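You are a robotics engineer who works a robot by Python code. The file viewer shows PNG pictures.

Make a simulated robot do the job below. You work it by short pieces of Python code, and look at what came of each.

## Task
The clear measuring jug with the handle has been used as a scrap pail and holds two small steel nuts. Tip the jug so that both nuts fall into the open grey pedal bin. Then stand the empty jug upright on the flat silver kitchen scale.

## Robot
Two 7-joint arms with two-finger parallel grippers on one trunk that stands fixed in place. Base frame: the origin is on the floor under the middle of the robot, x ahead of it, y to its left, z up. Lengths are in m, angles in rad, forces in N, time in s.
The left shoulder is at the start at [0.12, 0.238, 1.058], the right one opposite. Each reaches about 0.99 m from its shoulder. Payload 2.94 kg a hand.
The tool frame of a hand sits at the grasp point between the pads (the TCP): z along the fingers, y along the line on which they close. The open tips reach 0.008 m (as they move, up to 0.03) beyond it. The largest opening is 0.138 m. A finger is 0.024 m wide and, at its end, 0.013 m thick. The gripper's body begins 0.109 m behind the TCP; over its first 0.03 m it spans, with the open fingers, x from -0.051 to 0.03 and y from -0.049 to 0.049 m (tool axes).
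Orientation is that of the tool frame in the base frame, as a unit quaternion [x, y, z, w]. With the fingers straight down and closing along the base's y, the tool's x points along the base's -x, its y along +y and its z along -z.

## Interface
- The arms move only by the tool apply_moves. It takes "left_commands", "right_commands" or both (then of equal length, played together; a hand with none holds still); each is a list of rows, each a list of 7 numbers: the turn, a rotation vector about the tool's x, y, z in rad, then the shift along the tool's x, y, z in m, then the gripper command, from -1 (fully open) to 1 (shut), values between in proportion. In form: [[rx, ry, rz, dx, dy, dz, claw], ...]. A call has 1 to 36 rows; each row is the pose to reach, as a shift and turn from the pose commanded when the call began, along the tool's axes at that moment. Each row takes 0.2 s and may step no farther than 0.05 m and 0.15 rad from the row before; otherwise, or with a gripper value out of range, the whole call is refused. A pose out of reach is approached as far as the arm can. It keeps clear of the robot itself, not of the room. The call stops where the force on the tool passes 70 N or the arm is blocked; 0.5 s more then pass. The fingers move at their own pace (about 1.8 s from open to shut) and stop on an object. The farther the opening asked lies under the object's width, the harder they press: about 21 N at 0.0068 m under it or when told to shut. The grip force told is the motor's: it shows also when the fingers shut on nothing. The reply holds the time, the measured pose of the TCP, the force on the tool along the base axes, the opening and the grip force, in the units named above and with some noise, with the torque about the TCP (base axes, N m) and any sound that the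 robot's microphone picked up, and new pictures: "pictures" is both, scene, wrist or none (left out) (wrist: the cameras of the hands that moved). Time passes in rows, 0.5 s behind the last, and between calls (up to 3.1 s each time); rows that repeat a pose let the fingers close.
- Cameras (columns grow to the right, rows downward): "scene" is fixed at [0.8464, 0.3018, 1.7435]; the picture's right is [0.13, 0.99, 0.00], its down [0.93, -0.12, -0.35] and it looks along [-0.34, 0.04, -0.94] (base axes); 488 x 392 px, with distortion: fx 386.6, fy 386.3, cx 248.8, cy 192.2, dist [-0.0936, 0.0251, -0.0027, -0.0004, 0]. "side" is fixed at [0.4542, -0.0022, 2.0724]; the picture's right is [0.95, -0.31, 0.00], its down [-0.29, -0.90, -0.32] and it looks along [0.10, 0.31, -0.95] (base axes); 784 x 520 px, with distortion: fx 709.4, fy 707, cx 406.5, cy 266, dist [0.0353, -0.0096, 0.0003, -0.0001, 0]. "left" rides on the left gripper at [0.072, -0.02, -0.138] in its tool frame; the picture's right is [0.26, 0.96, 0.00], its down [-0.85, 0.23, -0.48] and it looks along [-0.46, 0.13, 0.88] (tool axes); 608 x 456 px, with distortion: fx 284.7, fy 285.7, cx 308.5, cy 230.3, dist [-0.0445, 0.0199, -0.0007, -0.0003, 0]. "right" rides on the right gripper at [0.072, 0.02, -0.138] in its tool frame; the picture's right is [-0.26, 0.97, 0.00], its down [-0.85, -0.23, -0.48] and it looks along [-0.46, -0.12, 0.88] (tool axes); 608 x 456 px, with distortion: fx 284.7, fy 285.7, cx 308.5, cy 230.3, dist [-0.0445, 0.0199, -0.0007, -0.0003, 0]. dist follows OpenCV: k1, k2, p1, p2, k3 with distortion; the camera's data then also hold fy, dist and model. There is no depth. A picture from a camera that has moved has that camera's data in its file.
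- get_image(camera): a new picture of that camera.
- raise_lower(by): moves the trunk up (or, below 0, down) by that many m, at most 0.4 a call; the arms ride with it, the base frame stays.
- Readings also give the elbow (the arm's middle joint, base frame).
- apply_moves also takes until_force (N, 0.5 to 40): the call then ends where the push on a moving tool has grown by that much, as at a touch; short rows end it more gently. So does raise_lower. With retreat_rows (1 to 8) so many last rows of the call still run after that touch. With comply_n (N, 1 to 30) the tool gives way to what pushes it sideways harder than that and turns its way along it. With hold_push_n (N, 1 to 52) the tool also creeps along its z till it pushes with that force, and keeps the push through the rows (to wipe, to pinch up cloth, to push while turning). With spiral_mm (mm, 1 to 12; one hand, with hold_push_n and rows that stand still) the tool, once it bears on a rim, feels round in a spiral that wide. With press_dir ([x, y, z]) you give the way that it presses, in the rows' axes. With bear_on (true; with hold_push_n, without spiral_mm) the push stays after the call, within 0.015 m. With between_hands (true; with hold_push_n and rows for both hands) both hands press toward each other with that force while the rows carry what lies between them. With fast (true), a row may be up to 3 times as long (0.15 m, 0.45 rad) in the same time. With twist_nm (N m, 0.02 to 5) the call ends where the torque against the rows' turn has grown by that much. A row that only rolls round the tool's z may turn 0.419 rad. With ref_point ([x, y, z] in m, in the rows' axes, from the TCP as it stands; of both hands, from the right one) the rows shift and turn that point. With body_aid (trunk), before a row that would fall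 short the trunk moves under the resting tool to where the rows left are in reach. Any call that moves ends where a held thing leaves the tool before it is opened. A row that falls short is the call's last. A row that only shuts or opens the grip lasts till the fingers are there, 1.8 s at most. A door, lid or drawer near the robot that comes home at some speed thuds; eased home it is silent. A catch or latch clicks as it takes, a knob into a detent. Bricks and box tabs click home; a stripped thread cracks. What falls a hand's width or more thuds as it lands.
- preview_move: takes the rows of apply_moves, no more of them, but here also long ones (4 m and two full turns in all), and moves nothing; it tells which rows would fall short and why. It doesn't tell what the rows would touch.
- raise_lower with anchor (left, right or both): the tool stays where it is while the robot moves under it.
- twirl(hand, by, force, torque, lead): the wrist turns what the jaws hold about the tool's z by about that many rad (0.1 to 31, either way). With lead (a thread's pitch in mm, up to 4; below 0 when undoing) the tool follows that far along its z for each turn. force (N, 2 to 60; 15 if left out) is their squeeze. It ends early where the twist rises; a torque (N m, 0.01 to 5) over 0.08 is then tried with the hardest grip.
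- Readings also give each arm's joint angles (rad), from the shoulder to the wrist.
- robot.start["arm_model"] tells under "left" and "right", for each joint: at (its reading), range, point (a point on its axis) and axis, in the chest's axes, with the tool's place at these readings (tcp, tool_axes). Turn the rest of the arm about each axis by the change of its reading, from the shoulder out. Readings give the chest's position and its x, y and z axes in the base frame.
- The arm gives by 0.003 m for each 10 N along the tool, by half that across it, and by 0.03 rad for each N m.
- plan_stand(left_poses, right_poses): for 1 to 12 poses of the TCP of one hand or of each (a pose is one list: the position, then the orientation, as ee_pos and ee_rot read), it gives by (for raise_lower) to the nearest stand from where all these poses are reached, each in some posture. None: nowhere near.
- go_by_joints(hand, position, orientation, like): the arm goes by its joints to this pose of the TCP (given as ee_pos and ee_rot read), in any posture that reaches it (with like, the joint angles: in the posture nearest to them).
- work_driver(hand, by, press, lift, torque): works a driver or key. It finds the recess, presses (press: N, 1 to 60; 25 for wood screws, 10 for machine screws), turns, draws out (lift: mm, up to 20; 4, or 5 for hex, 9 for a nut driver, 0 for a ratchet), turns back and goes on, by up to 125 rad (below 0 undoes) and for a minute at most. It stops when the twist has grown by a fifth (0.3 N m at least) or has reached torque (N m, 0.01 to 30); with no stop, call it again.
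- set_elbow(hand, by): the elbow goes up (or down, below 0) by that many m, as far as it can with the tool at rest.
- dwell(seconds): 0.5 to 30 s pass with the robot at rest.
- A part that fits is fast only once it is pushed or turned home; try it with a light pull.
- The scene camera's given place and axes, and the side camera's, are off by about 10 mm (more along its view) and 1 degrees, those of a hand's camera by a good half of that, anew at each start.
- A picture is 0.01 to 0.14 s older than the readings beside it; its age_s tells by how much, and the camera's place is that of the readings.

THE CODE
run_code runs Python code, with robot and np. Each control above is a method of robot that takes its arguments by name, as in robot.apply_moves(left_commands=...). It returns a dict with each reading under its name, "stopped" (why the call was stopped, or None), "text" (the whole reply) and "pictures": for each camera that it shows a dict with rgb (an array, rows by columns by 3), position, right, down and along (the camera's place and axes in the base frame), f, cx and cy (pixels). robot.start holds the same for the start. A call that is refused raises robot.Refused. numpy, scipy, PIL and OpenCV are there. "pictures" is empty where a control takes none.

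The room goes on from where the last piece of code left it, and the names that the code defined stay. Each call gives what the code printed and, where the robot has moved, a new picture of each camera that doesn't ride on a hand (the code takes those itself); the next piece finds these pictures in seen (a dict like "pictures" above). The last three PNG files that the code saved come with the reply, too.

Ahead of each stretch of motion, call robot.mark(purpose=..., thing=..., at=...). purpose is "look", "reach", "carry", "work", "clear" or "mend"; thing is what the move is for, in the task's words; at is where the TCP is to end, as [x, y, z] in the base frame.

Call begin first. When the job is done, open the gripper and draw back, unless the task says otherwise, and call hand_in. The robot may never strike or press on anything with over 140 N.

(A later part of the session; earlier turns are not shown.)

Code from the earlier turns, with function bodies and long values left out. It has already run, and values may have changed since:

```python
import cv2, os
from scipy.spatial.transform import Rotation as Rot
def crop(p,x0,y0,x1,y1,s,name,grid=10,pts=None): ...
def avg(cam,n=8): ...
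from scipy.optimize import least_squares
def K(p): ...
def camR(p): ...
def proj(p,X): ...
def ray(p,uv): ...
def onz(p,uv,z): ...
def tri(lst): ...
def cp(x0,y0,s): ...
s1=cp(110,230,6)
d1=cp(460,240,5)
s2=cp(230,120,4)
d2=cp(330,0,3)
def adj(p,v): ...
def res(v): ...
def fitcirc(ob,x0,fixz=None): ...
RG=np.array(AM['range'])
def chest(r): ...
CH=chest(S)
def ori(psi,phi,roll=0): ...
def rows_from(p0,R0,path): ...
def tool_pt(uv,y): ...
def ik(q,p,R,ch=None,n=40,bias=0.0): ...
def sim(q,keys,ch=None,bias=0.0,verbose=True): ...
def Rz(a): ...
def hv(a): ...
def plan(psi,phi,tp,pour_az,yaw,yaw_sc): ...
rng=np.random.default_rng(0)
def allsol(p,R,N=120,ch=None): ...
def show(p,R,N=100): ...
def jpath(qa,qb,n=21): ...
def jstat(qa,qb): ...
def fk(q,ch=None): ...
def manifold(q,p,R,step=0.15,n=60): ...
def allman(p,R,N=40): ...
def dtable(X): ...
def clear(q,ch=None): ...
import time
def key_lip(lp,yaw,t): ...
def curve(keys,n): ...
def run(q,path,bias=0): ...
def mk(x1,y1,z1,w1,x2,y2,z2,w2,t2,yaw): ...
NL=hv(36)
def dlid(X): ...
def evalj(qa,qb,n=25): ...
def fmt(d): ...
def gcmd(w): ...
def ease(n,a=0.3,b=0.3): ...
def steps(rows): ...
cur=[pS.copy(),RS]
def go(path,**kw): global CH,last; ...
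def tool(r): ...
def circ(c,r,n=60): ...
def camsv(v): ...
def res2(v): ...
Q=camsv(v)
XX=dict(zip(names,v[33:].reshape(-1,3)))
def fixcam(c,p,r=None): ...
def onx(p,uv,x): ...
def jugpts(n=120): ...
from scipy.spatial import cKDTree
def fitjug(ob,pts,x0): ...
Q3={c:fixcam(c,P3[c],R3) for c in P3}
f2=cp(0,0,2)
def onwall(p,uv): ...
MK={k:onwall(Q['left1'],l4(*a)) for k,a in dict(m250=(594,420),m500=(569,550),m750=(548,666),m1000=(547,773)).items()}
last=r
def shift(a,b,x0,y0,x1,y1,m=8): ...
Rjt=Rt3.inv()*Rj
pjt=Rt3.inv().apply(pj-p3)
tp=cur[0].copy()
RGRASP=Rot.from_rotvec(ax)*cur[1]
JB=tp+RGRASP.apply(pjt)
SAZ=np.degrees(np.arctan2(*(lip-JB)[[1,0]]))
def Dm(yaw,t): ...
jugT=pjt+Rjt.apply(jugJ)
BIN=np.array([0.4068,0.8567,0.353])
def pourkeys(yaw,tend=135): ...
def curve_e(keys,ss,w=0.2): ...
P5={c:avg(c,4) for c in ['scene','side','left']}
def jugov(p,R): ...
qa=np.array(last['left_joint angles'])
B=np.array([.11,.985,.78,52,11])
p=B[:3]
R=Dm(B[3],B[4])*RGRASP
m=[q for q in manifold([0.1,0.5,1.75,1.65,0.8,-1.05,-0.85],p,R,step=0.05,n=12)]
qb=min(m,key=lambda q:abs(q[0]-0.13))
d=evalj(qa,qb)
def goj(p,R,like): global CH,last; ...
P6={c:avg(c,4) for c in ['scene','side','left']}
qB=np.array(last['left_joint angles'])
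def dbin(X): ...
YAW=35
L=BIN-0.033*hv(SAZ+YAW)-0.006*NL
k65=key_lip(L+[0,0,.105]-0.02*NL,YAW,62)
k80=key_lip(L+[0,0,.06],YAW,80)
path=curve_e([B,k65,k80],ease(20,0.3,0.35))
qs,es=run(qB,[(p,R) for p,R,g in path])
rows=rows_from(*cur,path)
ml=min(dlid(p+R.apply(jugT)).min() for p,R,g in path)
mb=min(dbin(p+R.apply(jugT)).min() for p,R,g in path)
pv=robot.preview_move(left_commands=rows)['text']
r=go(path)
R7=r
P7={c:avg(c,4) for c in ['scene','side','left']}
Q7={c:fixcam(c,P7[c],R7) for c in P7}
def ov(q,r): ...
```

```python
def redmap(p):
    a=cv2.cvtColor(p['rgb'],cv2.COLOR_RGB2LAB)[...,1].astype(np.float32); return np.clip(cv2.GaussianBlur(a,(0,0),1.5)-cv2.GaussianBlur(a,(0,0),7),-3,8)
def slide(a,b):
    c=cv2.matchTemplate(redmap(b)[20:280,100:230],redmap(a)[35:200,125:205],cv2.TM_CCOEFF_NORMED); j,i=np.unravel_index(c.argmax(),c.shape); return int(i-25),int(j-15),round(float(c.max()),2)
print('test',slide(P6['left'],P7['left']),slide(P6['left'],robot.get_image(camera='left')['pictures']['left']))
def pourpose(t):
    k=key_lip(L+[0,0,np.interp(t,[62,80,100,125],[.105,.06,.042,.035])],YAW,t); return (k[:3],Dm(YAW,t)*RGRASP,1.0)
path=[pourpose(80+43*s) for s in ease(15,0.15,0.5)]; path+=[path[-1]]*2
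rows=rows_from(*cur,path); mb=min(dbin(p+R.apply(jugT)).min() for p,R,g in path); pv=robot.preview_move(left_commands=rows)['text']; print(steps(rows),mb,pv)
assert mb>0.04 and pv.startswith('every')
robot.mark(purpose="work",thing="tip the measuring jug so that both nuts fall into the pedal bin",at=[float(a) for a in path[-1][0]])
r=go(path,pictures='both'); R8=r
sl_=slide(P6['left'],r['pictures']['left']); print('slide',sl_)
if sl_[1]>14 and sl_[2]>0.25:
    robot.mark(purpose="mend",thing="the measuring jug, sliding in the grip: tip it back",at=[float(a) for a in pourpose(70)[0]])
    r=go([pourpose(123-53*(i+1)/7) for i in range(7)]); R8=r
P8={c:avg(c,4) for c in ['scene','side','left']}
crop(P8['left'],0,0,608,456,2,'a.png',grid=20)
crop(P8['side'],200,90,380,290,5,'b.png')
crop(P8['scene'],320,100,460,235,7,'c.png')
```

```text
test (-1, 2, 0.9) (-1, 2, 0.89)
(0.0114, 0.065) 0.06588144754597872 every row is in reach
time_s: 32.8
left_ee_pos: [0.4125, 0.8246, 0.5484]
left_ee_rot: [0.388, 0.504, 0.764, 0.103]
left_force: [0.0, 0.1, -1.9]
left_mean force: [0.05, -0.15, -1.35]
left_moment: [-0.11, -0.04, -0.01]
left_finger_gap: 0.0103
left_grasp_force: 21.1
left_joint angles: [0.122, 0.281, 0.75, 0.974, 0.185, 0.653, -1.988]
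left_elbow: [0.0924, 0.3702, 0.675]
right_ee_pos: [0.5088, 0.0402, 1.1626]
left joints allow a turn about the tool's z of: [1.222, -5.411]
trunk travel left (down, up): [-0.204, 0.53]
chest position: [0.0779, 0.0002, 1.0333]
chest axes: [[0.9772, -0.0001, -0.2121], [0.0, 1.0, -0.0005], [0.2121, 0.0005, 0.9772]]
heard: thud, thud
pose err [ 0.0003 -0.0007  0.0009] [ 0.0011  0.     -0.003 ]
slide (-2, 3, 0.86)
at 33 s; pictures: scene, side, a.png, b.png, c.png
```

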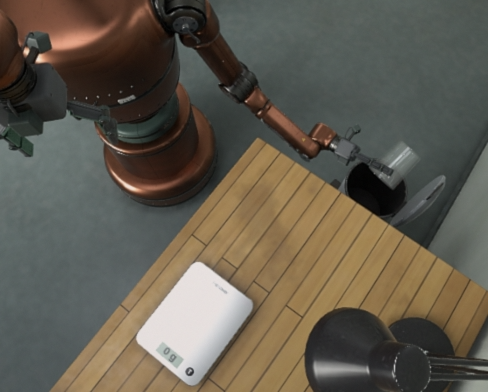

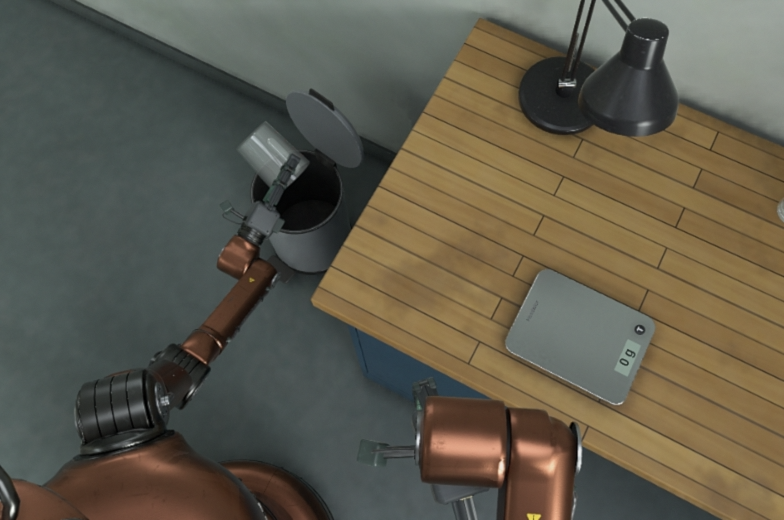

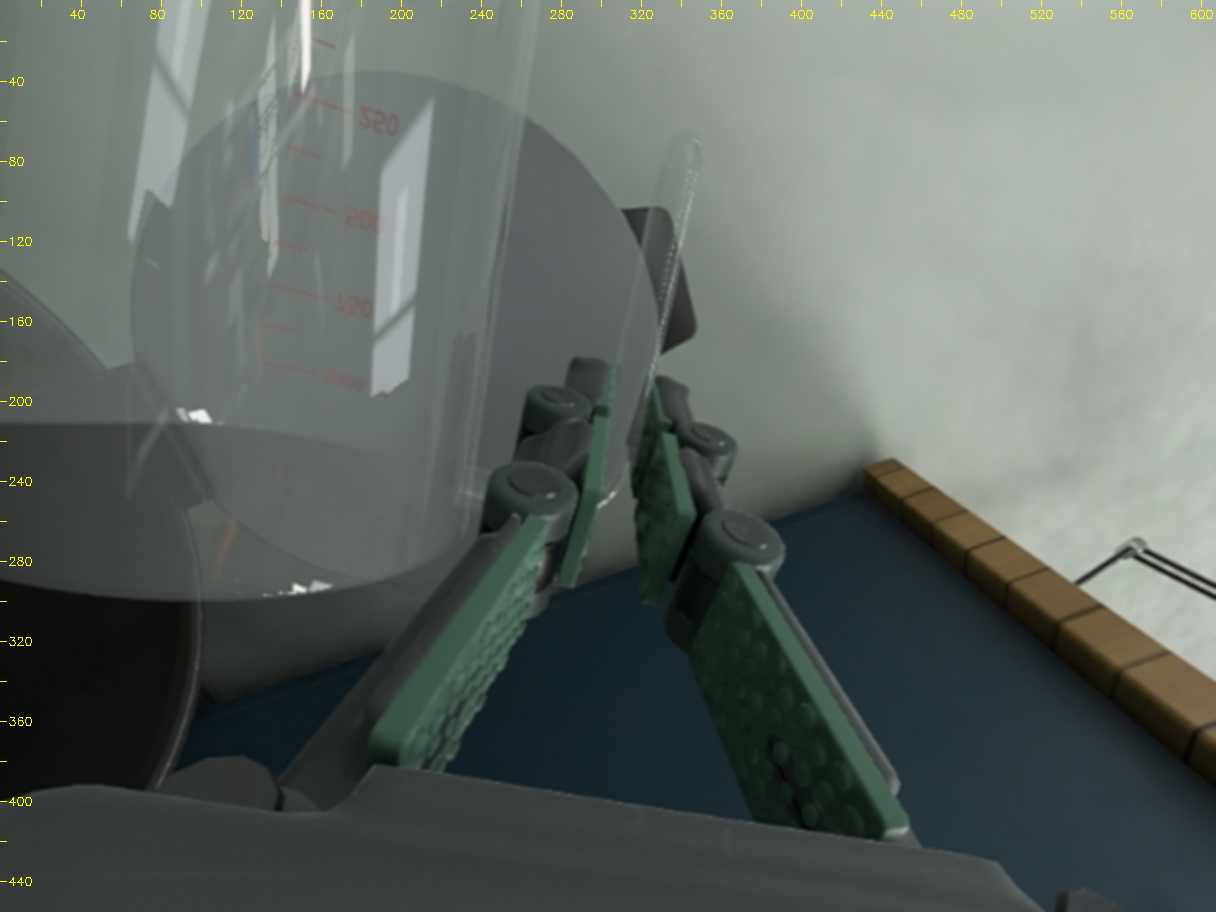

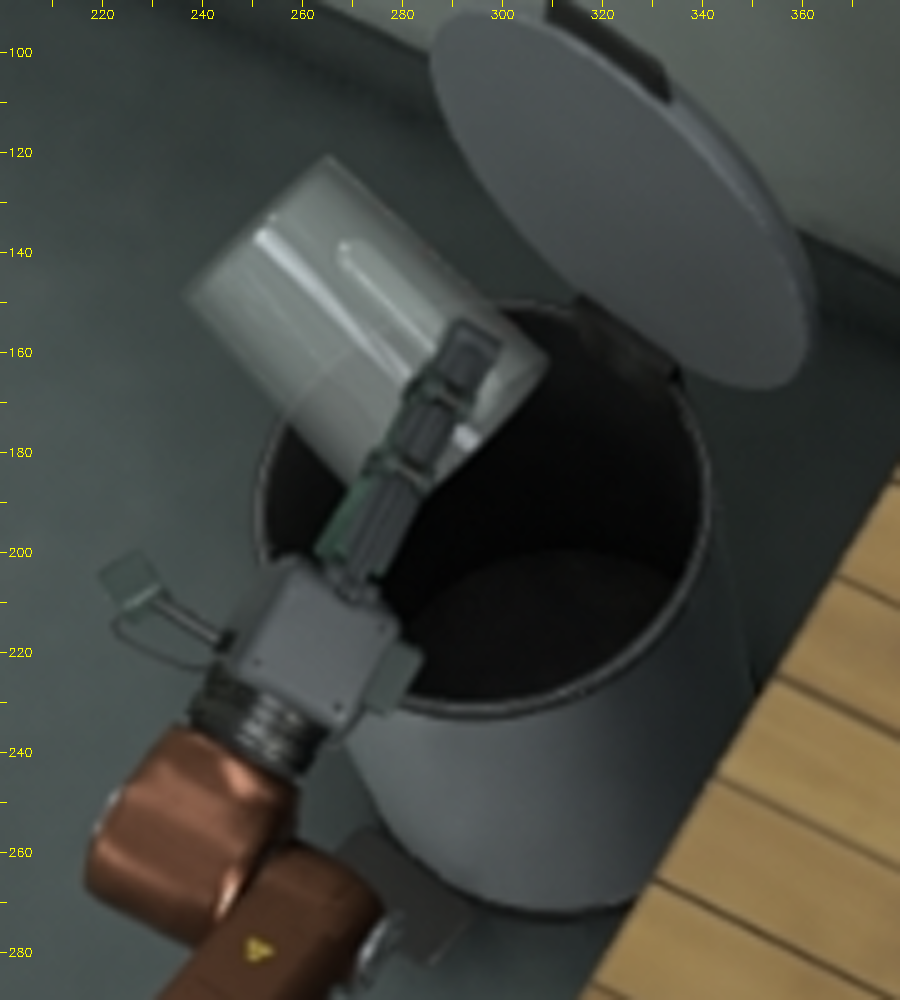

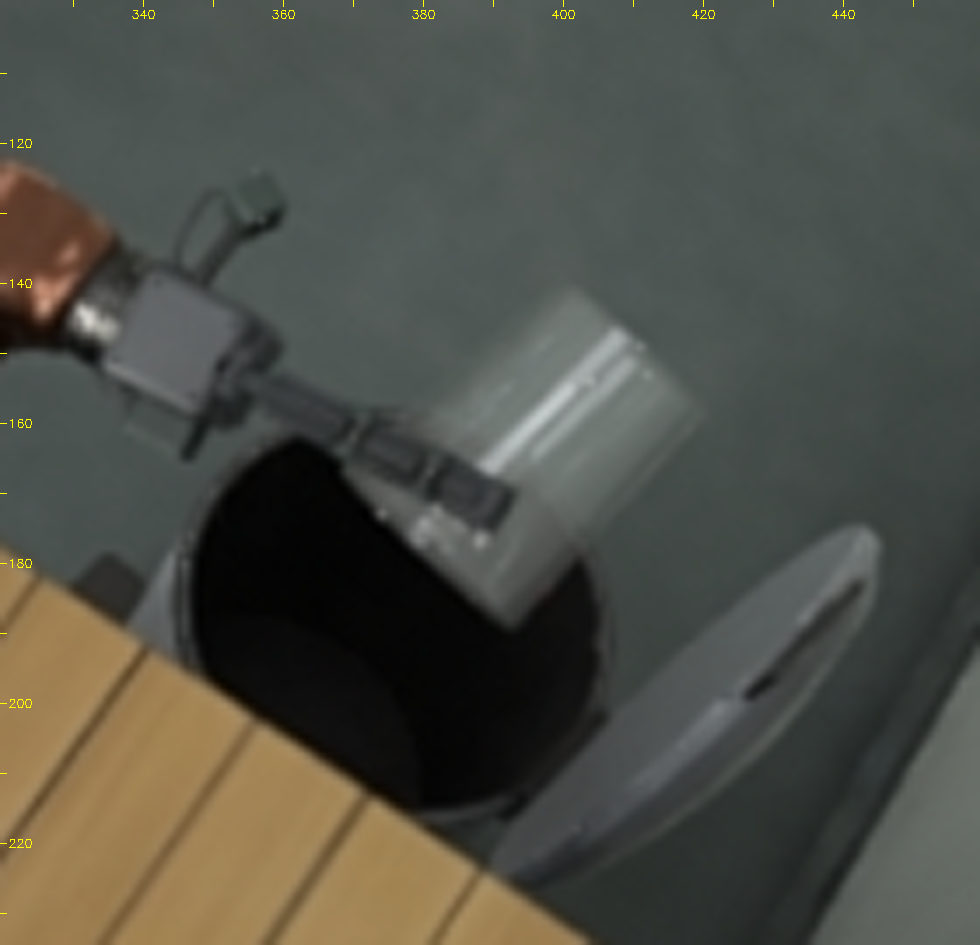

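```python
def bright(p,g=0.5): return (255*(p['rgb']/255.)**g).astype(np.uint8)
Pq={c:avg(c,16) for c in ['scene','side','right']}
crop(bright(Pq['side'],0.6),100,40,420,340,4,'a.png',grid=20)
crop(bright(Pq['scene'],0.6),240,40,488,260,5,'b.png',grid=20)
# lamp shade as a sphere bound: silhouettes
sh=[(Q['scene'],[s2(*a) for a in [(300,950),(320,850),(380,775),(470,750),(560,770),(312,1060)]]),(Q['side'],[d2(*a) for a in [(745,300),(770,355),(840,398),(930,408),(1010,382),(1046,310)]]),(Q3['left'],[f2(*a) for a in [(347,600),(365,575),(410,555),(460,547),(380,615)]])]
def f(v):
    n=Rot.from_rotvec([v[4],v[5],0]); X=v[:3]+n.apply(circ([0,0,0],v[3],720))
    return np.concatenate([cKDTree(proj(p,X)).query(np.array(u))[0] for p,u in sh])
s=least_squares(f,[.87,.42,1.17,.08,0,0],x_scale=[.01]*4+[.1,.1]); print(s.x.round(3),s.fun.round(1))
SH=s.x[:3]+Rot.from_rotvec([s.x[4],s.x[5],0]).apply(circ([0,0,0],s.x[3],36)); print(SH[SH[:,2].argmin()],SH[SH[:,0].argmin()])
sc=np.array([onz(Q['side'],d1(*a),0.877) for a in [(420,125),(1000,395),(810,845),(205,540)]]); print(sc.round(3),sc.mean(0))
sc2=np.array([onz(Q['scene'],s1(*a),0.877) for a in [(880,443),(500,958),(135,655),(522,168)]]); print(sc2.round(3),sc2.mean(0))
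print([XX[k].round(3) for k in ('T','D1','D2')])
```

```text
[ 0.911  0.43   1.189  0.07  -0.33   0.059] [0.1 0.7 0.6 1.1 0.8 2.1 0.1 0.4 0.2 0.5 1.4 0.4 0.6 0.7 0.1 0.3 0.4]
[0.91959551 0.4955325  1.16573846] [0.8416678 0.4369391 1.1906215]
[[0.803 0.322 0.877]
 [0.959 0.171 0.877]
 [0.836 0.048 0.877]
 [0.68  0.203 0.877]] [0.81957165 0.18601434 0.877     ]
[[0.8   0.322 0.877]
 [0.954 0.167 0.877]
 [0.837 0.048 0.877]
 [0.681 0.204 0.877]] [0.81785765 0.1850048  0.877     ]
[array([0.917, 0.163, 0.878]), array([0.85 , 0.112, 0.876]), array([0.892, 0.154, 0.878])]
at 33 s; pictures: a.png, b.png
```

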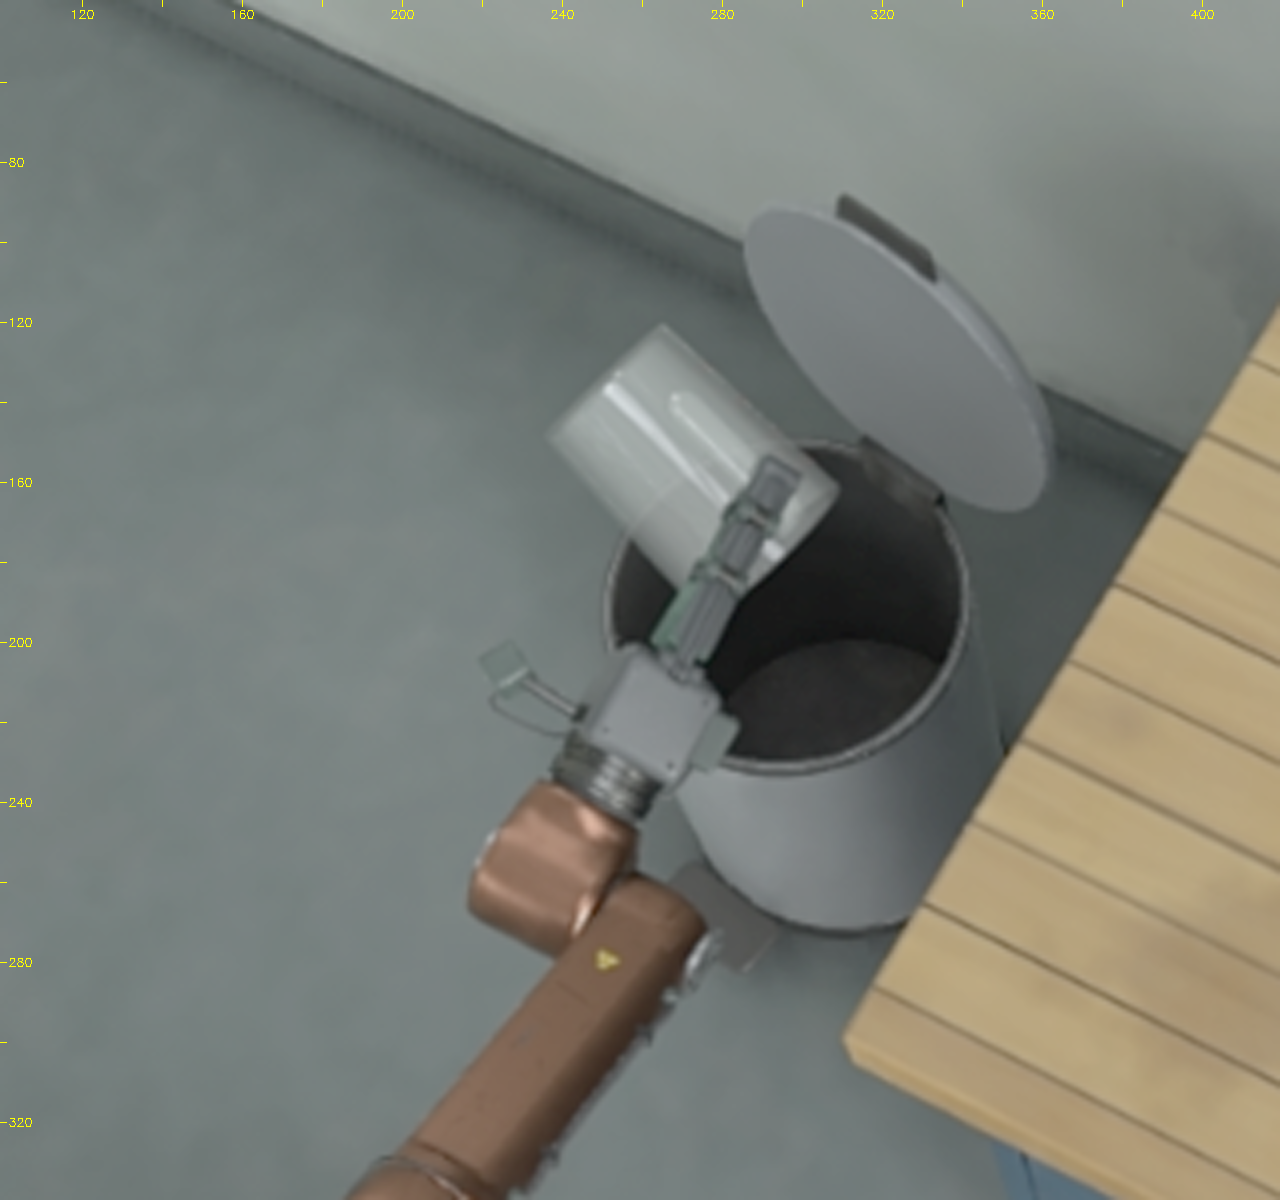

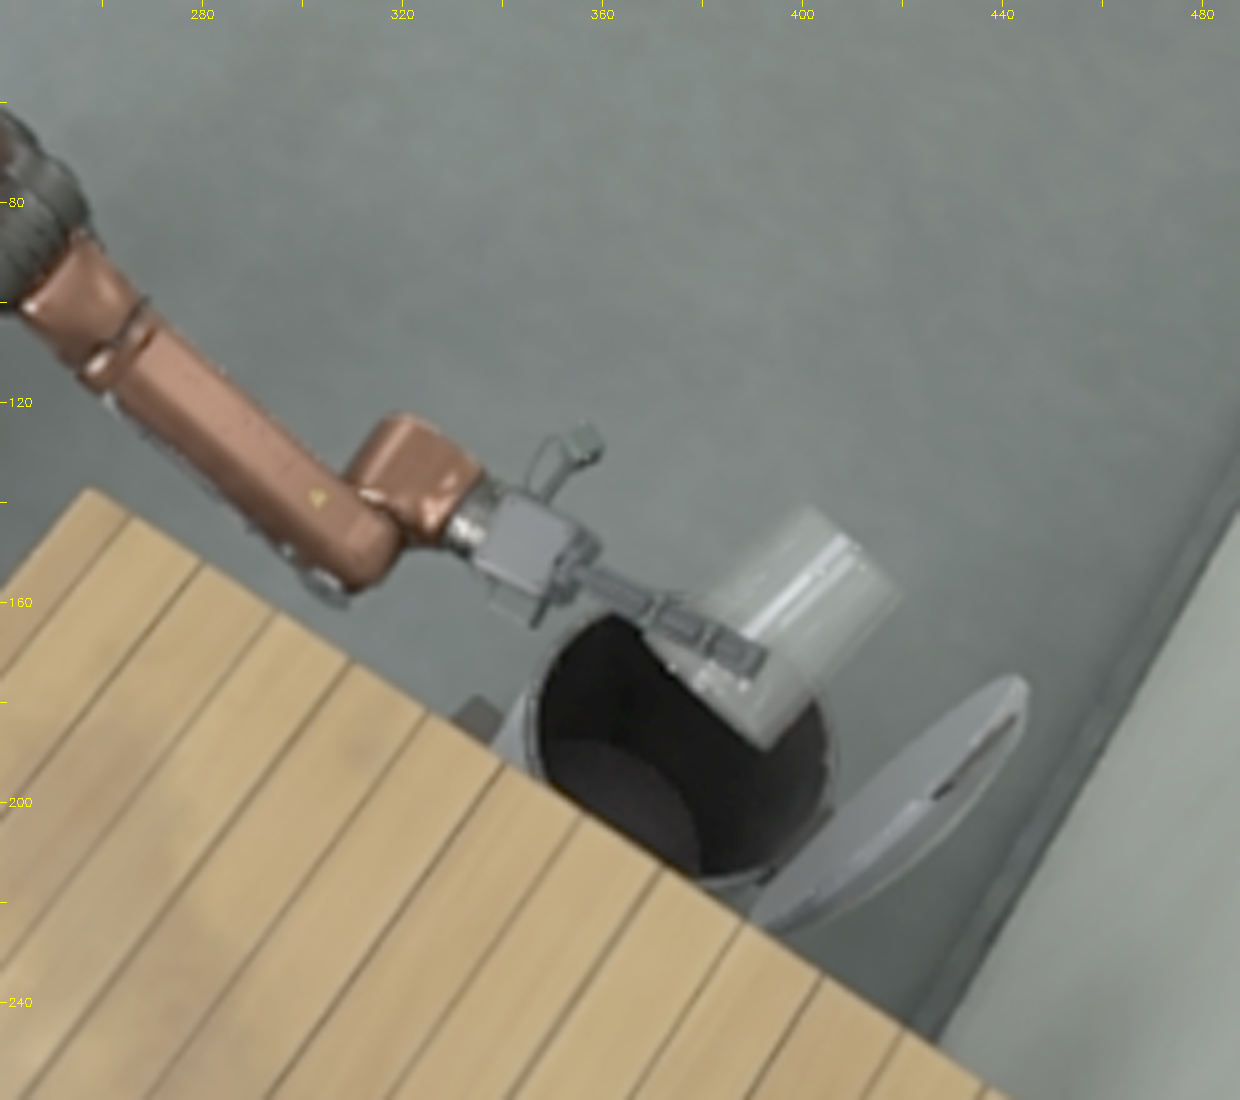

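```python
qP=np.array(last['left_joint angles']); SC=np.array([0.813,0.190,0.877])
kP=np.r_[cur[0],YAW,123]
def key_sc(yaw,h): return np.r_[SC+[0,0,h]+Rz(yaw).apply(tp-JB),yaw,0]
def mkret(v):
    return [kP,[v[0],v[1],v[2],v[3],v[4]],[v[5],v[6],v[7],v[8],0],[v[9],v[10],v[11],v[12],0],key_sc(v[13],0.04),key_sc(v[13],0)]
lo=np.array([.2,.8,.68,0,40, .25,.75,1.0,-40, .55,.5,1.04,-60, -60]); hi=np.array([.42,1.0,.85,45,85, .5,1.0,1.12,30, .78,.75,1.15,10, 0])
def score(v,q=None,n=44):
    pa=curve(mkret(v),n); qs,es=run(qP,pa)
    cl=min(clear(q) for q in qs); mg=np.minimum(qs-RG[:,0],RG[:,1]-qs).min()
    Ln=np.linalg.norm(np.diff([p for p,R in pa],axis=0),axis=1).sum()
    return dict(e=es.max(),cl=cl,mg=mg,L=Ln,dq=np.abs(np.diff(qs,axis=0)).max()),qs
t0=time.time(); out=[]
while time.time()-t0<45:
    v=rng.uniform(lo,hi); d,qs=score(v)
    if d['e']<2e-3: out.append((d,v,qs[-1]))
print(len(out)); out.sort(key=lambda o:-o[0]['cl'])
for d,v,q in out[:12]: print(fmt(d),v.round(2),'\n     ',q.round(2),fk(q)[2][3].round(2))
```

```text
362
e 0.00 cl 0.18 mg 0.00 L 1.45 dq 0.50 [  0.3    0.97   0.75  27.27  58.53   0.4    0.98   1.01  17.12   0.66   0.63   1.12 -24.4  -21.41] 
      [-1.15  2.41  1.11  1.47 -0.94 -0.11  2.97] [0.31 0.51 1.16]
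e 0.00 cl 0.18 mg 0.00 L 1.47 dq 0.21 [  0.29   0.98   0.77  34.21  56.68   0.48   0.91   1.09   1.24   0.61   0.65   1.12 -18.05 -34.09] 
      [-1.15  2.47  1.31  1.47  2.78 -0.09 -0.81] [0.33 0.5  1.17]
e 0.00 cl 0.18 mg 0.00 L 1.39 dq 0.40 [  0.23   0.88   0.8    8.04  83.49   0.37   0.78   1.06   0.39   0.61   0.62   1.11 -51.96 -34.51] 
      [-1.13  2.46  1.16  1.59  1.8   0.11  0.18] [0.33 0.5  1.17]
e 0.00 cl 0.18 mg 0.00 L 1.48 dq 0.49 [  0.21   0.97   0.8   32.2   60.78   0.46   0.82   1.06 -19.44   0.66   0.65   1.1  -18.94 -33.98] 
      [-1.08  2.47  1.1   1.6   1.9   0.13  0.11] [0.33 0.5  1.17]
e 0.00 cl 0.18 mg 0.01 L 1.48 dq 0.41 [  0.31   0.91   0.84  35.73  54.04   0.29   0.76   1.09 -36.96   0.76   0.55   1.14 -28.65 -29.39] 
      [-0.98  2.48  1.08  1.57  2.8   0.07 -0.71] [0.32 0.49 1.2 ]
e 0.00 cl 0.18 mg 0.02 L 1.33 dq 0.42 [  0.38   0.92   0.8   23.34  63.09   0.47   0.92   1.    -7.72   0.57   0.59   1.12 -32.1  -29.76] 
      [-0.84  2.55  0.8   1.65  2.28  0.24 -0.09] [0.33 0.47 1.22]
e 0.00 cl 0.18 mg 0.00 L 1.35 dq 0.44 [  0.34   0.98   0.7   15.93  75.46   0.48   0.87   1.04   3.35   0.64   0.64   1.1  -14.99 -16.54] 
      [-0.82  2.51  0.64  1.58 -0.72 -0.3   3.  ] [0.32 0.48 1.22]
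e 0.00 cl 0.18 mg 0.00 L 1.37 dq 0.39 [  0.39   0.94   0.7    7.48  83.75   0.35   0.9    1.06  -1.78   0.57   0.57   1.09 -24.1  -15.76] 
      [-0.78  2.52  0.59  1.59 -0.69 -0.32  3.  ] [0.32 0.48 1.22]
e 0.00 cl 0.18 mg 0.00 L 1.55 dq 0.49 [  0.3    0.97   0.74  13.87  55.61   0.36   0.77   1.09 -21.99   0.78   0.65   1.13   6.76 -18.94] 
      [-0.96  2.45  0.84  1.52 -0.83 -0.21  2.99] [0.32 0.5  1.19]
e 0.00 cl 0.18 mg 0.00 L 1.48 dq 0.35 [  0.24   0.96   0.71  26.57  49.24   0.41   0.79   1.05  -2.95   0.56   0.75   1.15  -3.07 -19.21] 
      [-0.97  2.45  0.86  1.51 -0.85 -0.2   3.  ] [0.32 0.5  1.19]
e 0.00 cl 0.18 mg 0.00 L 1.60 dq 0.32 [  0.21   0.86   0.81   0.11  80.29   0.43   0.98   1.08  18.7    0.7    0.74   1.14  -0.18 -18.11] 
      [-0.9   2.47  0.76  1.54 -0.79 -0.24  3.  ] [0.32 0.49 1.2 ]
e 0.00 cl 0.18 mg 0.01 L 1.21 dq 0.35 [  0.39   0.88   0.77   9.64  52.5    0.42   0.76   1.03  18.37   0.58   0.52   1.08 -46.51 -24.78] 
      [-0.79  2.55  0.82  1.66  2.8   0.23 -0.55] [0.32 0.46 1.23]
at 33 s; pictures: none, as the robot has not moved
```

```python
def full(v):
    pa=curve(mkret(v),44); qs,es=run(qP,pa)
    J=[p+R.apply(jugT) for p,R in pa]
    d=dict(e=es.max(),cl=min(clear(q) for q in qs),mg=np.minimum(qs-RG[:,0],RG[:,1]-qs).min(),L=np.linalg.norm(np.diff([p for p,R in pa],axis=0),axis=1).sum(),dq=np.abs(np.diff(qs,axis=0)).max(),
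      jl=min(dlid(j).min() for j in J),jt=min(dtable(j).min() for j in J[:-5]),yw=np.abs(np.diff([YAW,v[3],v[8],v[12],v[13]])).sum())
    c=d['L']+d['yw']/200+2*d['dq']+100*d['e']+10*max(0,.17-d['cl'])+2*max(0,.3-d['mg'])+10*max(0,.07-d['jl'])+10*max(0,.07-d['jt'])
    return c,d,qs
cand=sorted(out,key=lambda o:o[0]['L']+2*o[0]['dq']+10*max(0,.17-o[0]['cl'])+2*max(0,.3-o[0]['mg']))[:3]
best=[]
for d,v,q in cand:
    c,d,qs=full(v); t0=time.time()
    while time.time()-t0<15:
        w=np.clip(v+rng.normal(size=14)*(hi-lo)*0.1*(rng.random(14)<0.4),lo,hi); c2,d2,qs2=full(w)
        if c2<c: c,d,qs,v=c2,d2,qs2,w
    best.append((c,d,v,qs)); print('%.2f'%c,fmt(d),v.round(2))
    for i in (10,20,30,43): print('     ',qs[i].round(2),fk(qs[i])[2][3].round(2))
```

```text
2.05 e 0.00 cl 0.17 mg 0.34 L 1.28 dq 0.19 jl 0.08 jt 0.07 yw 77.52 [  0.34   0.9    0.79  21.28  51.43   0.43   0.83   1.03  15.01   0.7    0.5    1.05 -42.17 -42.52]
      [-0.55  0.7   0.78  1.75  0.86 -0.13 -0.71] [-0.12  0.5   0.84]
      [-0.8   1.12  1.23  1.89  1.53 -0.56  0.03] [-0.09  0.58  1.  ]
      [-0.15  1.52  0.75  1.58  2.36 -0.93 -0.75] [0.1  0.62 1.03]
      [ 1.18  1.23 -0.71  1.6   1.72 -0.49 -0.22] [0.35 0.54 1.01]
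2.01 e 0.00 cl 0.17 mg 0.36 L 1.27 dq 0.16 jl 0.09 jt 0.09 yw 79.32 [  0.34   0.81   0.79  23.61  62.46   0.5    0.76   1.1  -16.04   0.69   0.55   1.08 -42.09 -39.86]
      [-0.36  0.38  0.92  2.08  0.72 -0.45 -0.95] [-0.09  0.41  0.74]
      [-0.46  1.21  1.36  1.64  1.94 -1.09 -0.51] [-0.01  0.6   0.97]
      [ 0.16  1.62  0.49  1.35  2.48 -1.09 -0.86] [0.15 0.62 1.06]
      [ 1.16  1.25 -0.73  1.66  1.57 -0.44 -0.05] [0.34 0.54 1.01]
2.03 e 0.00 cl 0.17 mg 0.30 L 1.26 dq 0.20 jl 0.08 jt 0.08 yw 72.12 [  0.36   0.86   0.7   22.03  46.59   0.41   0.79   1.05  19.9    0.69   0.54   1.06  10.   -37.12]
      [-0.44  0.57  0.77  1.83  0.85 -0.26 -0.63] [-0.1   0.46  0.79]
      [-0.51  0.96  1.28  2.11  1.18 -0.93  0.26] [-0.07  0.56  0.9 ]
      [ 0.01  1.45  0.43  2.15  0.6  -0.93  1.04] [0.12 0.62 0.99]
      [ 1.17  1.28 -0.8   1.71  1.39 -0.38  0.16] [0.34 0.55 1.01]
at 33 s; pictures: none, as the robot has not moved
```

```python
for v in (best[1][2],np.array([.34,.85,.78,22,56,.48,.78,1.07,-10,.69,.53,1.07,-35,-38]),np.array([.34,.85,.78,22,56,.48,.78,1.08,-16,.69,.54,1.08,-40,-40])):
    c,d,qs=full(v); print('%.2f'%c,fmt(d)); ks=mkret(v)
    pathA=curve_e(ks[:3],ease(28,0.22,0.25)); pathB=curve_e(ks[2:5]+[key_sc(v[13],0.012)],ease(24,0.25,0.45))
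    for bias in (0,0.3):
        qs,es=run(qP,[(p,R) for p,R,g in pathA+pathB],bias)
        print('  e %.4f cl %.2f dq %.2f'%(es.max(),min(clear(q) for q in qs),np.abs(np.diff(qs,axis=0)).max()),qs[27].round(2),qs[-1].round(2),np.minimum(qs-RG[:,0],RG[:,1]-qs).min(0).round(2))
    rows=rows_from(*cur,pathA); print('  ',steps(rows),'lid %.3f bin %.3f table %.3f'%tuple(min(f(p+R.apply(jugT)).min() for p,R,g in pathA) for f in (dlid,dbin,dtable)),robot.preview_move(left_commands=rows_from(*cur,(pathA+pathB)[1::2]))['text'])
```

```text
2.01 e 0.00 cl 0.17 mg 0.36 L 1.27 dq 0.16 jl 0.09 jt 0.09 yw 79.32
  e 0.0002 cl 0.18 dq 0.17 [-0.39  1.34  1.29  1.47  2.08 -1.17 -0.58] [ 1.19  1.26 -0.74  1.66  1.58 -0.45 -0.05] [0.6  0.59 1.24 0.39 0.33 0.82 1.03]
  e 0.0001 cl 0.09 dq 0.20 [-0.15  1.28  1.26  1.49  1.9  -1.31 -0.51] [ 0.99  0.96 -0.24  1.64  1.33 -0.82 -0.12] [0.42 0.58 1.25 0.4  0.82 0.64 1.04]
   (0.0288, 0.11) lid 0.076 bin 0.093 table 0.142 every row is in reach
3.22 e 0.00 cl 0.17 mg 0.06 L 1.26 dq 0.54 jl 0.08 jt 0.08 yw 73.00
  e 0.0002 cl 0.18 dq 0.45 [-0.63  1.28  1.33  1.57  2.15 -0.96 -0.6 ] [ 1.2   1.28 -0.79  1.7   1.47 -0.41  0.09] [0.4  0.64 1.24 0.54 0.11 1.04 1.03]
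  e 0.0002 cl 0.10 dq 0.42 [-0.25  1.19  1.29  1.6   1.84 -1.21 -0.46] [ 0.98  1.   -0.29  1.68  1.29 -0.77 -0.03] [0.14 0.63 1.26 0.56 0.96 0.75 1.04]
   (0.0288, 0.116) lid 0.075 bin 0.093 table 0.145 every row is in reach
2.91 e 0.00 cl 0.18 mg 0.04 L 1.28 dq 0.36 jl 0.08 jt 0.09 yw 75.00
  e 0.0002 cl 0.19 dq 0.40 [-0.6   1.35  1.33  1.42  2.27 -1.1  -0.73] [ 1.23  1.28 -0.79  1.66  1.62 -0.42 -0.06] [0.38 0.64 1.23 0.55 0.04 0.9  1.03]
  e 0.0002 cl 0.15 dq 0.61 [-0.86  1.42  1.05  1.18 -0.32  1.02  1.85] [ 1.34  1.3  -1.14  1.35 -0.5   0.36  2.08] [0.   0.63 1.42 0.57 1.63 0.91 0.78]
   (0.0291, 0.118) lid 0.075 bin 0.093 table 0.156 every row is in reach
at 33 s; pictures: scene, side
```

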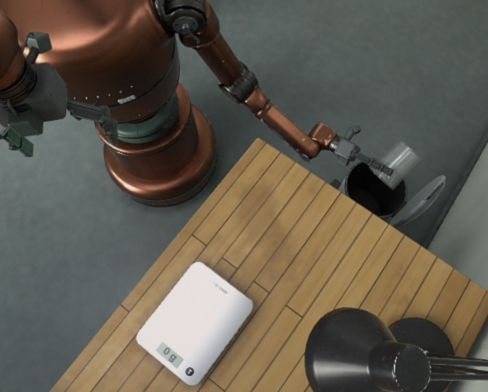

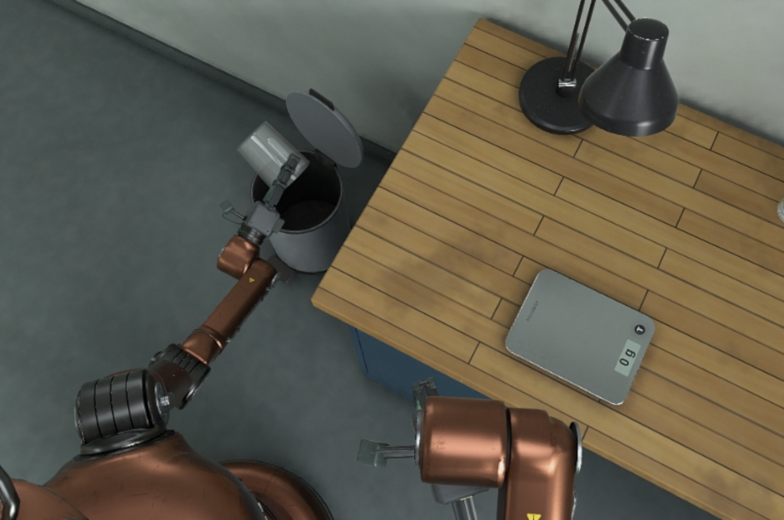

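```python
vR=best[1][2]; ks=mkret(vR)
pathA=curve_e(ks[:3],ease(26,0.22,0.25)); print(steps(rows_from(*cur,pathA)))
robot.mark(purpose="carry",thing="the empty measuring jug, to the kitchen scale",at=[float(a) for a in key_sc(vR[13],0)[:3]])
r=go(pathA); R9=r
P9={c:avg(c,6) for c in ['scene','side','left']}; Q9={c:fixcam(c,P9[c],R9) for c in P9}
print('slide',slide(P5['left'],P9['left']))
crop(P9['left'],0,0,608,456,2,'a.png',grid=20)
u=proj(Q9['side'],cur[0])[0].astype(int); print(u); crop(P9['side'],u[0]-70,u[1]-25,u[0]+70,u[1]+125,6,'b.png',pts=ov(Q9['side'],r)[:1]); d9=cp(u[0]-70,u[1]-25,6)
u=proj(Q9['scene'],cur[0])[0].astype(int); print(u); crop(P9['scene'],370,60,488,200,7,'c.png',pts=ov(Q9['scene'],r)[:1])
```

```text
(0.0308, 0.119)
time_s: 38.5
left_ee_pos: [0.4981, 0.7642, 1.1001]
left_ee_rot: [0.09, 0.789, -0.083, 0.601]
left_force: [-1.1, 0.3, -2.2]
left_moment: [0.13, -0.04, 0.01]
left_finger_gap: 0.0103
left_grasp_force: 20.7
left_joint angles: [-0.312, 1.314, 1.286, 1.492, 2.016, -1.206, -0.552]
left_elbow: [0.0341, 0.6174, 0.9807]
right_ee_pos: [0.5088, 0.0404, 1.1626]
left joints allow a turn about the tool's z of: [2.443, -3.84]
trunk travel left (down, up): [-0.204, 0.53]
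chest position: [0.0766, 0.0007, 1.033]
chest axes: [[0.9771, -0.0001, -0.2128], [0.0, 1.0, -0.0007], [0.2128, 0.0007, 0.9771]]
pose err [-0.0019 -0.0003  0.0011] [ 0.0029 -0.0059  0.0024]
slide (2, 2, 0.72)
[297  27]
[455 104]
at 38 s; pictures: scene, side, a.png, b.png, c.png
```

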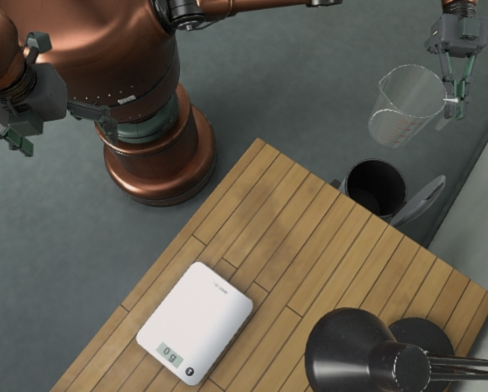

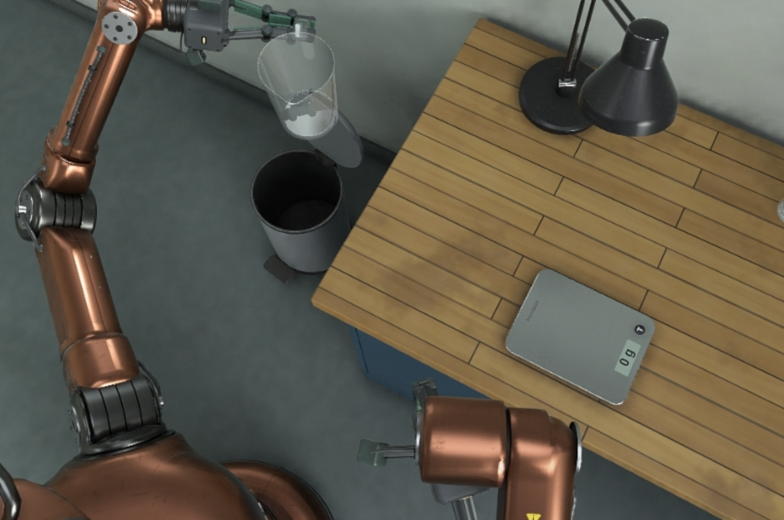

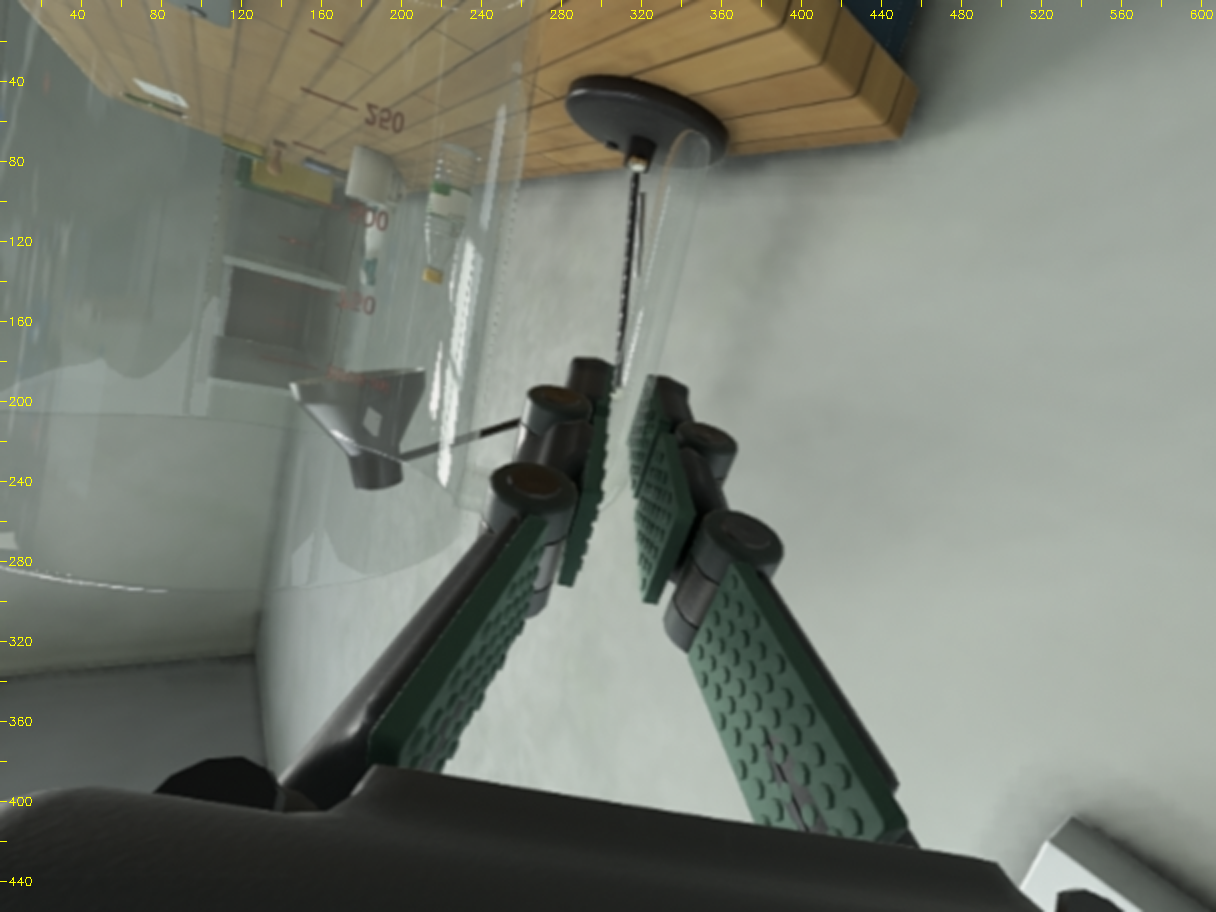

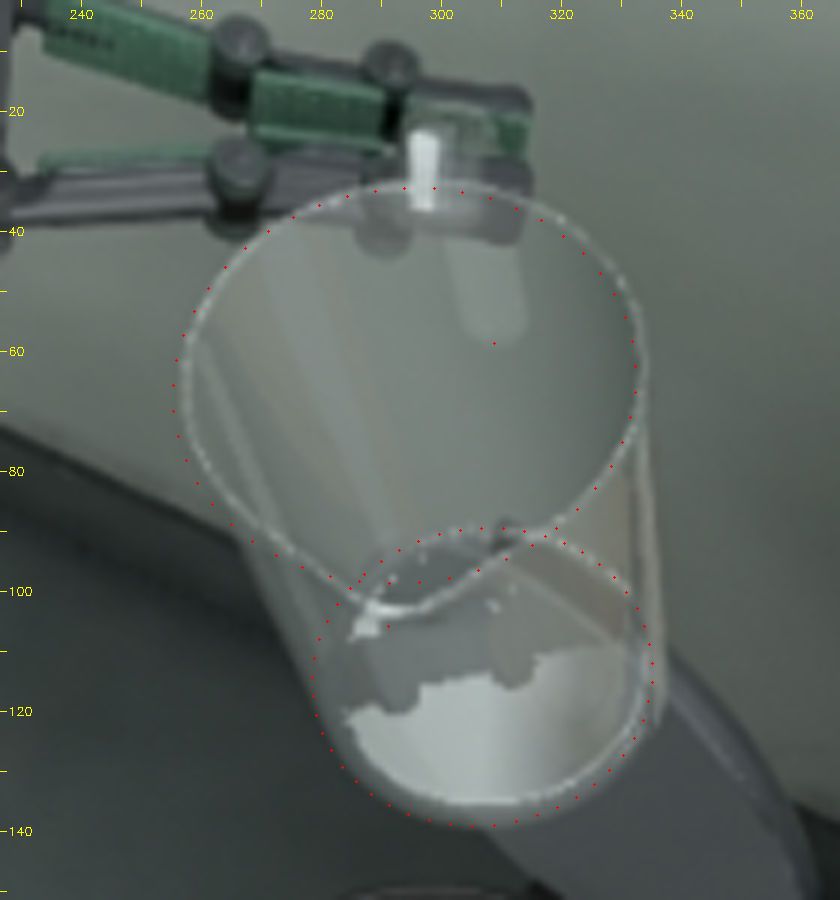

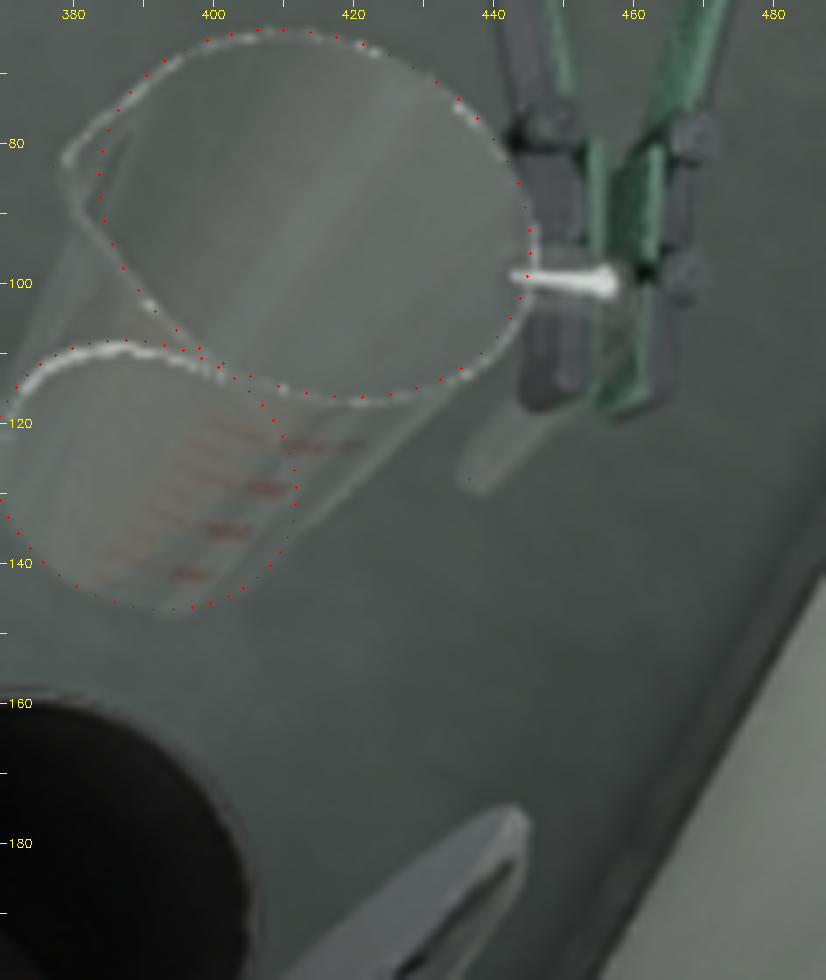

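```python
p9,Rt9=tool(R9); s9=cp(370,60,7)
pts=[(Q9['left'],MK[k],f2(*a)) for k,a in dict(m250=(384,118),m500=(368,218),m750=(355,302),hend=(697,130)).items()]+[(Q9['scene'],MK['spout'],s9(65,163)),(Q9['side'],MK['spout'],d9(392,612))]
ob=[(Q9['left'],'rim',[f2(*a) for a in [(20,573),(90,584),(150,590),(300,587),(100,412)]]),
(Q9['scene'],'rim',[s9(*a) for a in [(275,33),(372,51),(460,108),(533,250),(465,374),(362,402),(283,388)]]),
(Q9['side'],'rim',[d9(*a) for a in [(187,380),(228,268),(333,200),(470,184),(562,218),(622,282),(643,370)]]),
(Q9['scene'],'bot',[s9(*a) for a in [(170,615),(125,346),(35,375)]]),
(Q9['side'],'bot',[d9(*a) for a in [(490,826),(390,800),(590,800)]])]
x9,e=fitjug(ob,pts,np.r_[p9+Rt9.apply(pjt),(Rt9*Rjt).as_rotvec()]); Rj9=Rot.from_rotvec(x9[3:])
Rjt9=Rt9.inv()*Rj9; pjt9=Rt9.inv().apply(x9[:3]-p9)
print(np.abs(e).max(),'change',np.degrees((Rj9*(Rt9*Rjt).inv()).as_rotvec()).round(1),(pjt9-pjt).round(4))
q9=np.array(last['left_joint angles']); k9=np.array(ks[2],float)
SHD=np.r_[SH,[[.911,.43,1.19]]]
def dlamp(X): return cKDTree(SHD).query(X)[0]-0.012
def evB(v,verbose=False):
    pb_=curve_e([k9,[v[0],v[1],v[2],v[3],0],key_sc(v[4],0.045),key_sc(v[4],0.012)],ease(22,0.3,0.45)); o=[]
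    for bias in (0,0.1,0.3):
        qs,es=run(q9,[(p,R) for p,R,g in pb_],bias); o.append((es.max(),min(clear(q) for q in qs),np.abs(np.diff(qs,axis=0)).max(),np.minimum(qs-RG[:,0],RG[:,1]-qs).min()))
        if verbose: print('  ',np.round(o[-1],2),qs[-1].round(2),fk(qs[-1])[2][3].round(2))
    lampd=min(dlamp(p+R.apply(np.r_[jugT,[[-.02,.03,.03],[-.055,.05,-.11]]])).min() for p,R,g in pb_)
    if verbose: print('   lamp %.3f'%lampd,steps(rows_from(*cur,pb_)))
    return pb_
for v in ([.69,.55,1.08,-42,-40],[.66,.54,1.08,-36,-40],[.64,.52,1.08,-36,-42],[.66,.52,1.08,-42,-50],[.62,.55,1.08,-40,-45]):
    print(v); evB(v,True)
```

```text
1.289814593011839 change [-1.1  0.3  0.4] [-0.0022 -0.0021  0.0013]
[0.69, 0.55, 1.08, -42, -40]
   [0.   0.17 0.18 0.45] [ 1.17  1.23 -0.68  1.65  1.56 -0.49 -0.06] [0.35 0.54 1.  ]
   [0.   0.14 0.16 0.61] [ 1.06  1.11 -0.46  1.64  1.45 -0.64 -0.07] [0.35 0.53 0.96]
   [0.   0.1  0.13 0.68] [ 1.    0.98 -0.27  1.64  1.35 -0.8  -0.11] [0.36 0.5  0.92]
   lamp 0.056 (0.0554, 0.075)
[0.66, 0.54, 1.08, -36, -40]
   [0.   0.17 0.4  0.51] [ 1.17  1.23 -0.69  1.65  1.57 -0.48 -0.06] [0.35 0.54 1.01]
   [0.   0.14 0.27 0.75] [ 1.08  1.14 -0.51  1.65  1.48 -0.6  -0.07] [0.35 0.53 0.97]
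   [0.   0.11 0.19 0.74] [ 1.01  1.01 -0.32  1.64  1.38 -0.76 -0.1 ] [0.36 0.51 0.93]
   lamp 0.063 (0.0545, 0.056)
[0.64, 0.52, 1.08, -36, -42]
   [0.   0.17 0.52 0.55] [ 1.17  1.21 -0.66  1.61  1.67 -0.53 -0.18] [0.35 0.54 1.  ]
   [0.   0.14 0.32 0.69] [ 1.09  1.12 -0.49  1.61  1.56 -0.64 -0.17] [0.36 0.53 0.97]
   [0.   0.11 0.22 0.66] [ 1.03  1.   -0.31  1.6   1.45 -0.78 -0.18] [0.37 0.51 0.93]
   lamp 0.065 (0.0552, 0.054)
[0.66, 0.52, 1.08, -42, -50]
   [0.   0.15 0.3  0.45] [ 1.2   1.1  -0.54  1.42  1.9  -0.74 -0.53] [0.38 0.51 0.99]
   [0.   0.12 0.23 0.66] [ 1.14  1.   -0.36  1.42  1.74 -0.85 -0.48] [0.38 0.5  0.95]
   [0.   0.09 0.17 0.71] [ 1.1   0.89 -0.19  1.42  1.6  -0.97 -0.47] [0.39 0.47 0.92]
   lamp 0.051 (0.0566, 0.068)
[0.62, 0.55, 1.08, -40, -45]
   [0.   0.17 0.38 0.48] [ 1.18  1.17 -0.61  1.54  1.78 -0.6  -0.33] [0.36 0.53 1.  ]
   [0.   0.13 0.27 0.69] [ 1.1   1.08 -0.43  1.54  1.64 -0.72 -0.3 ] [0.37 0.52 0.96]
   [0.   0.1  0.2  0.68] [ 1.05  0.95 -0.25  1.54  1.51 -0.86 -0.3 ] [0.38 0.49 0.92]
   lamp 0.059 (0.0564, 0.074)
at 38 s; pictures: none, as the robot has not moved
```

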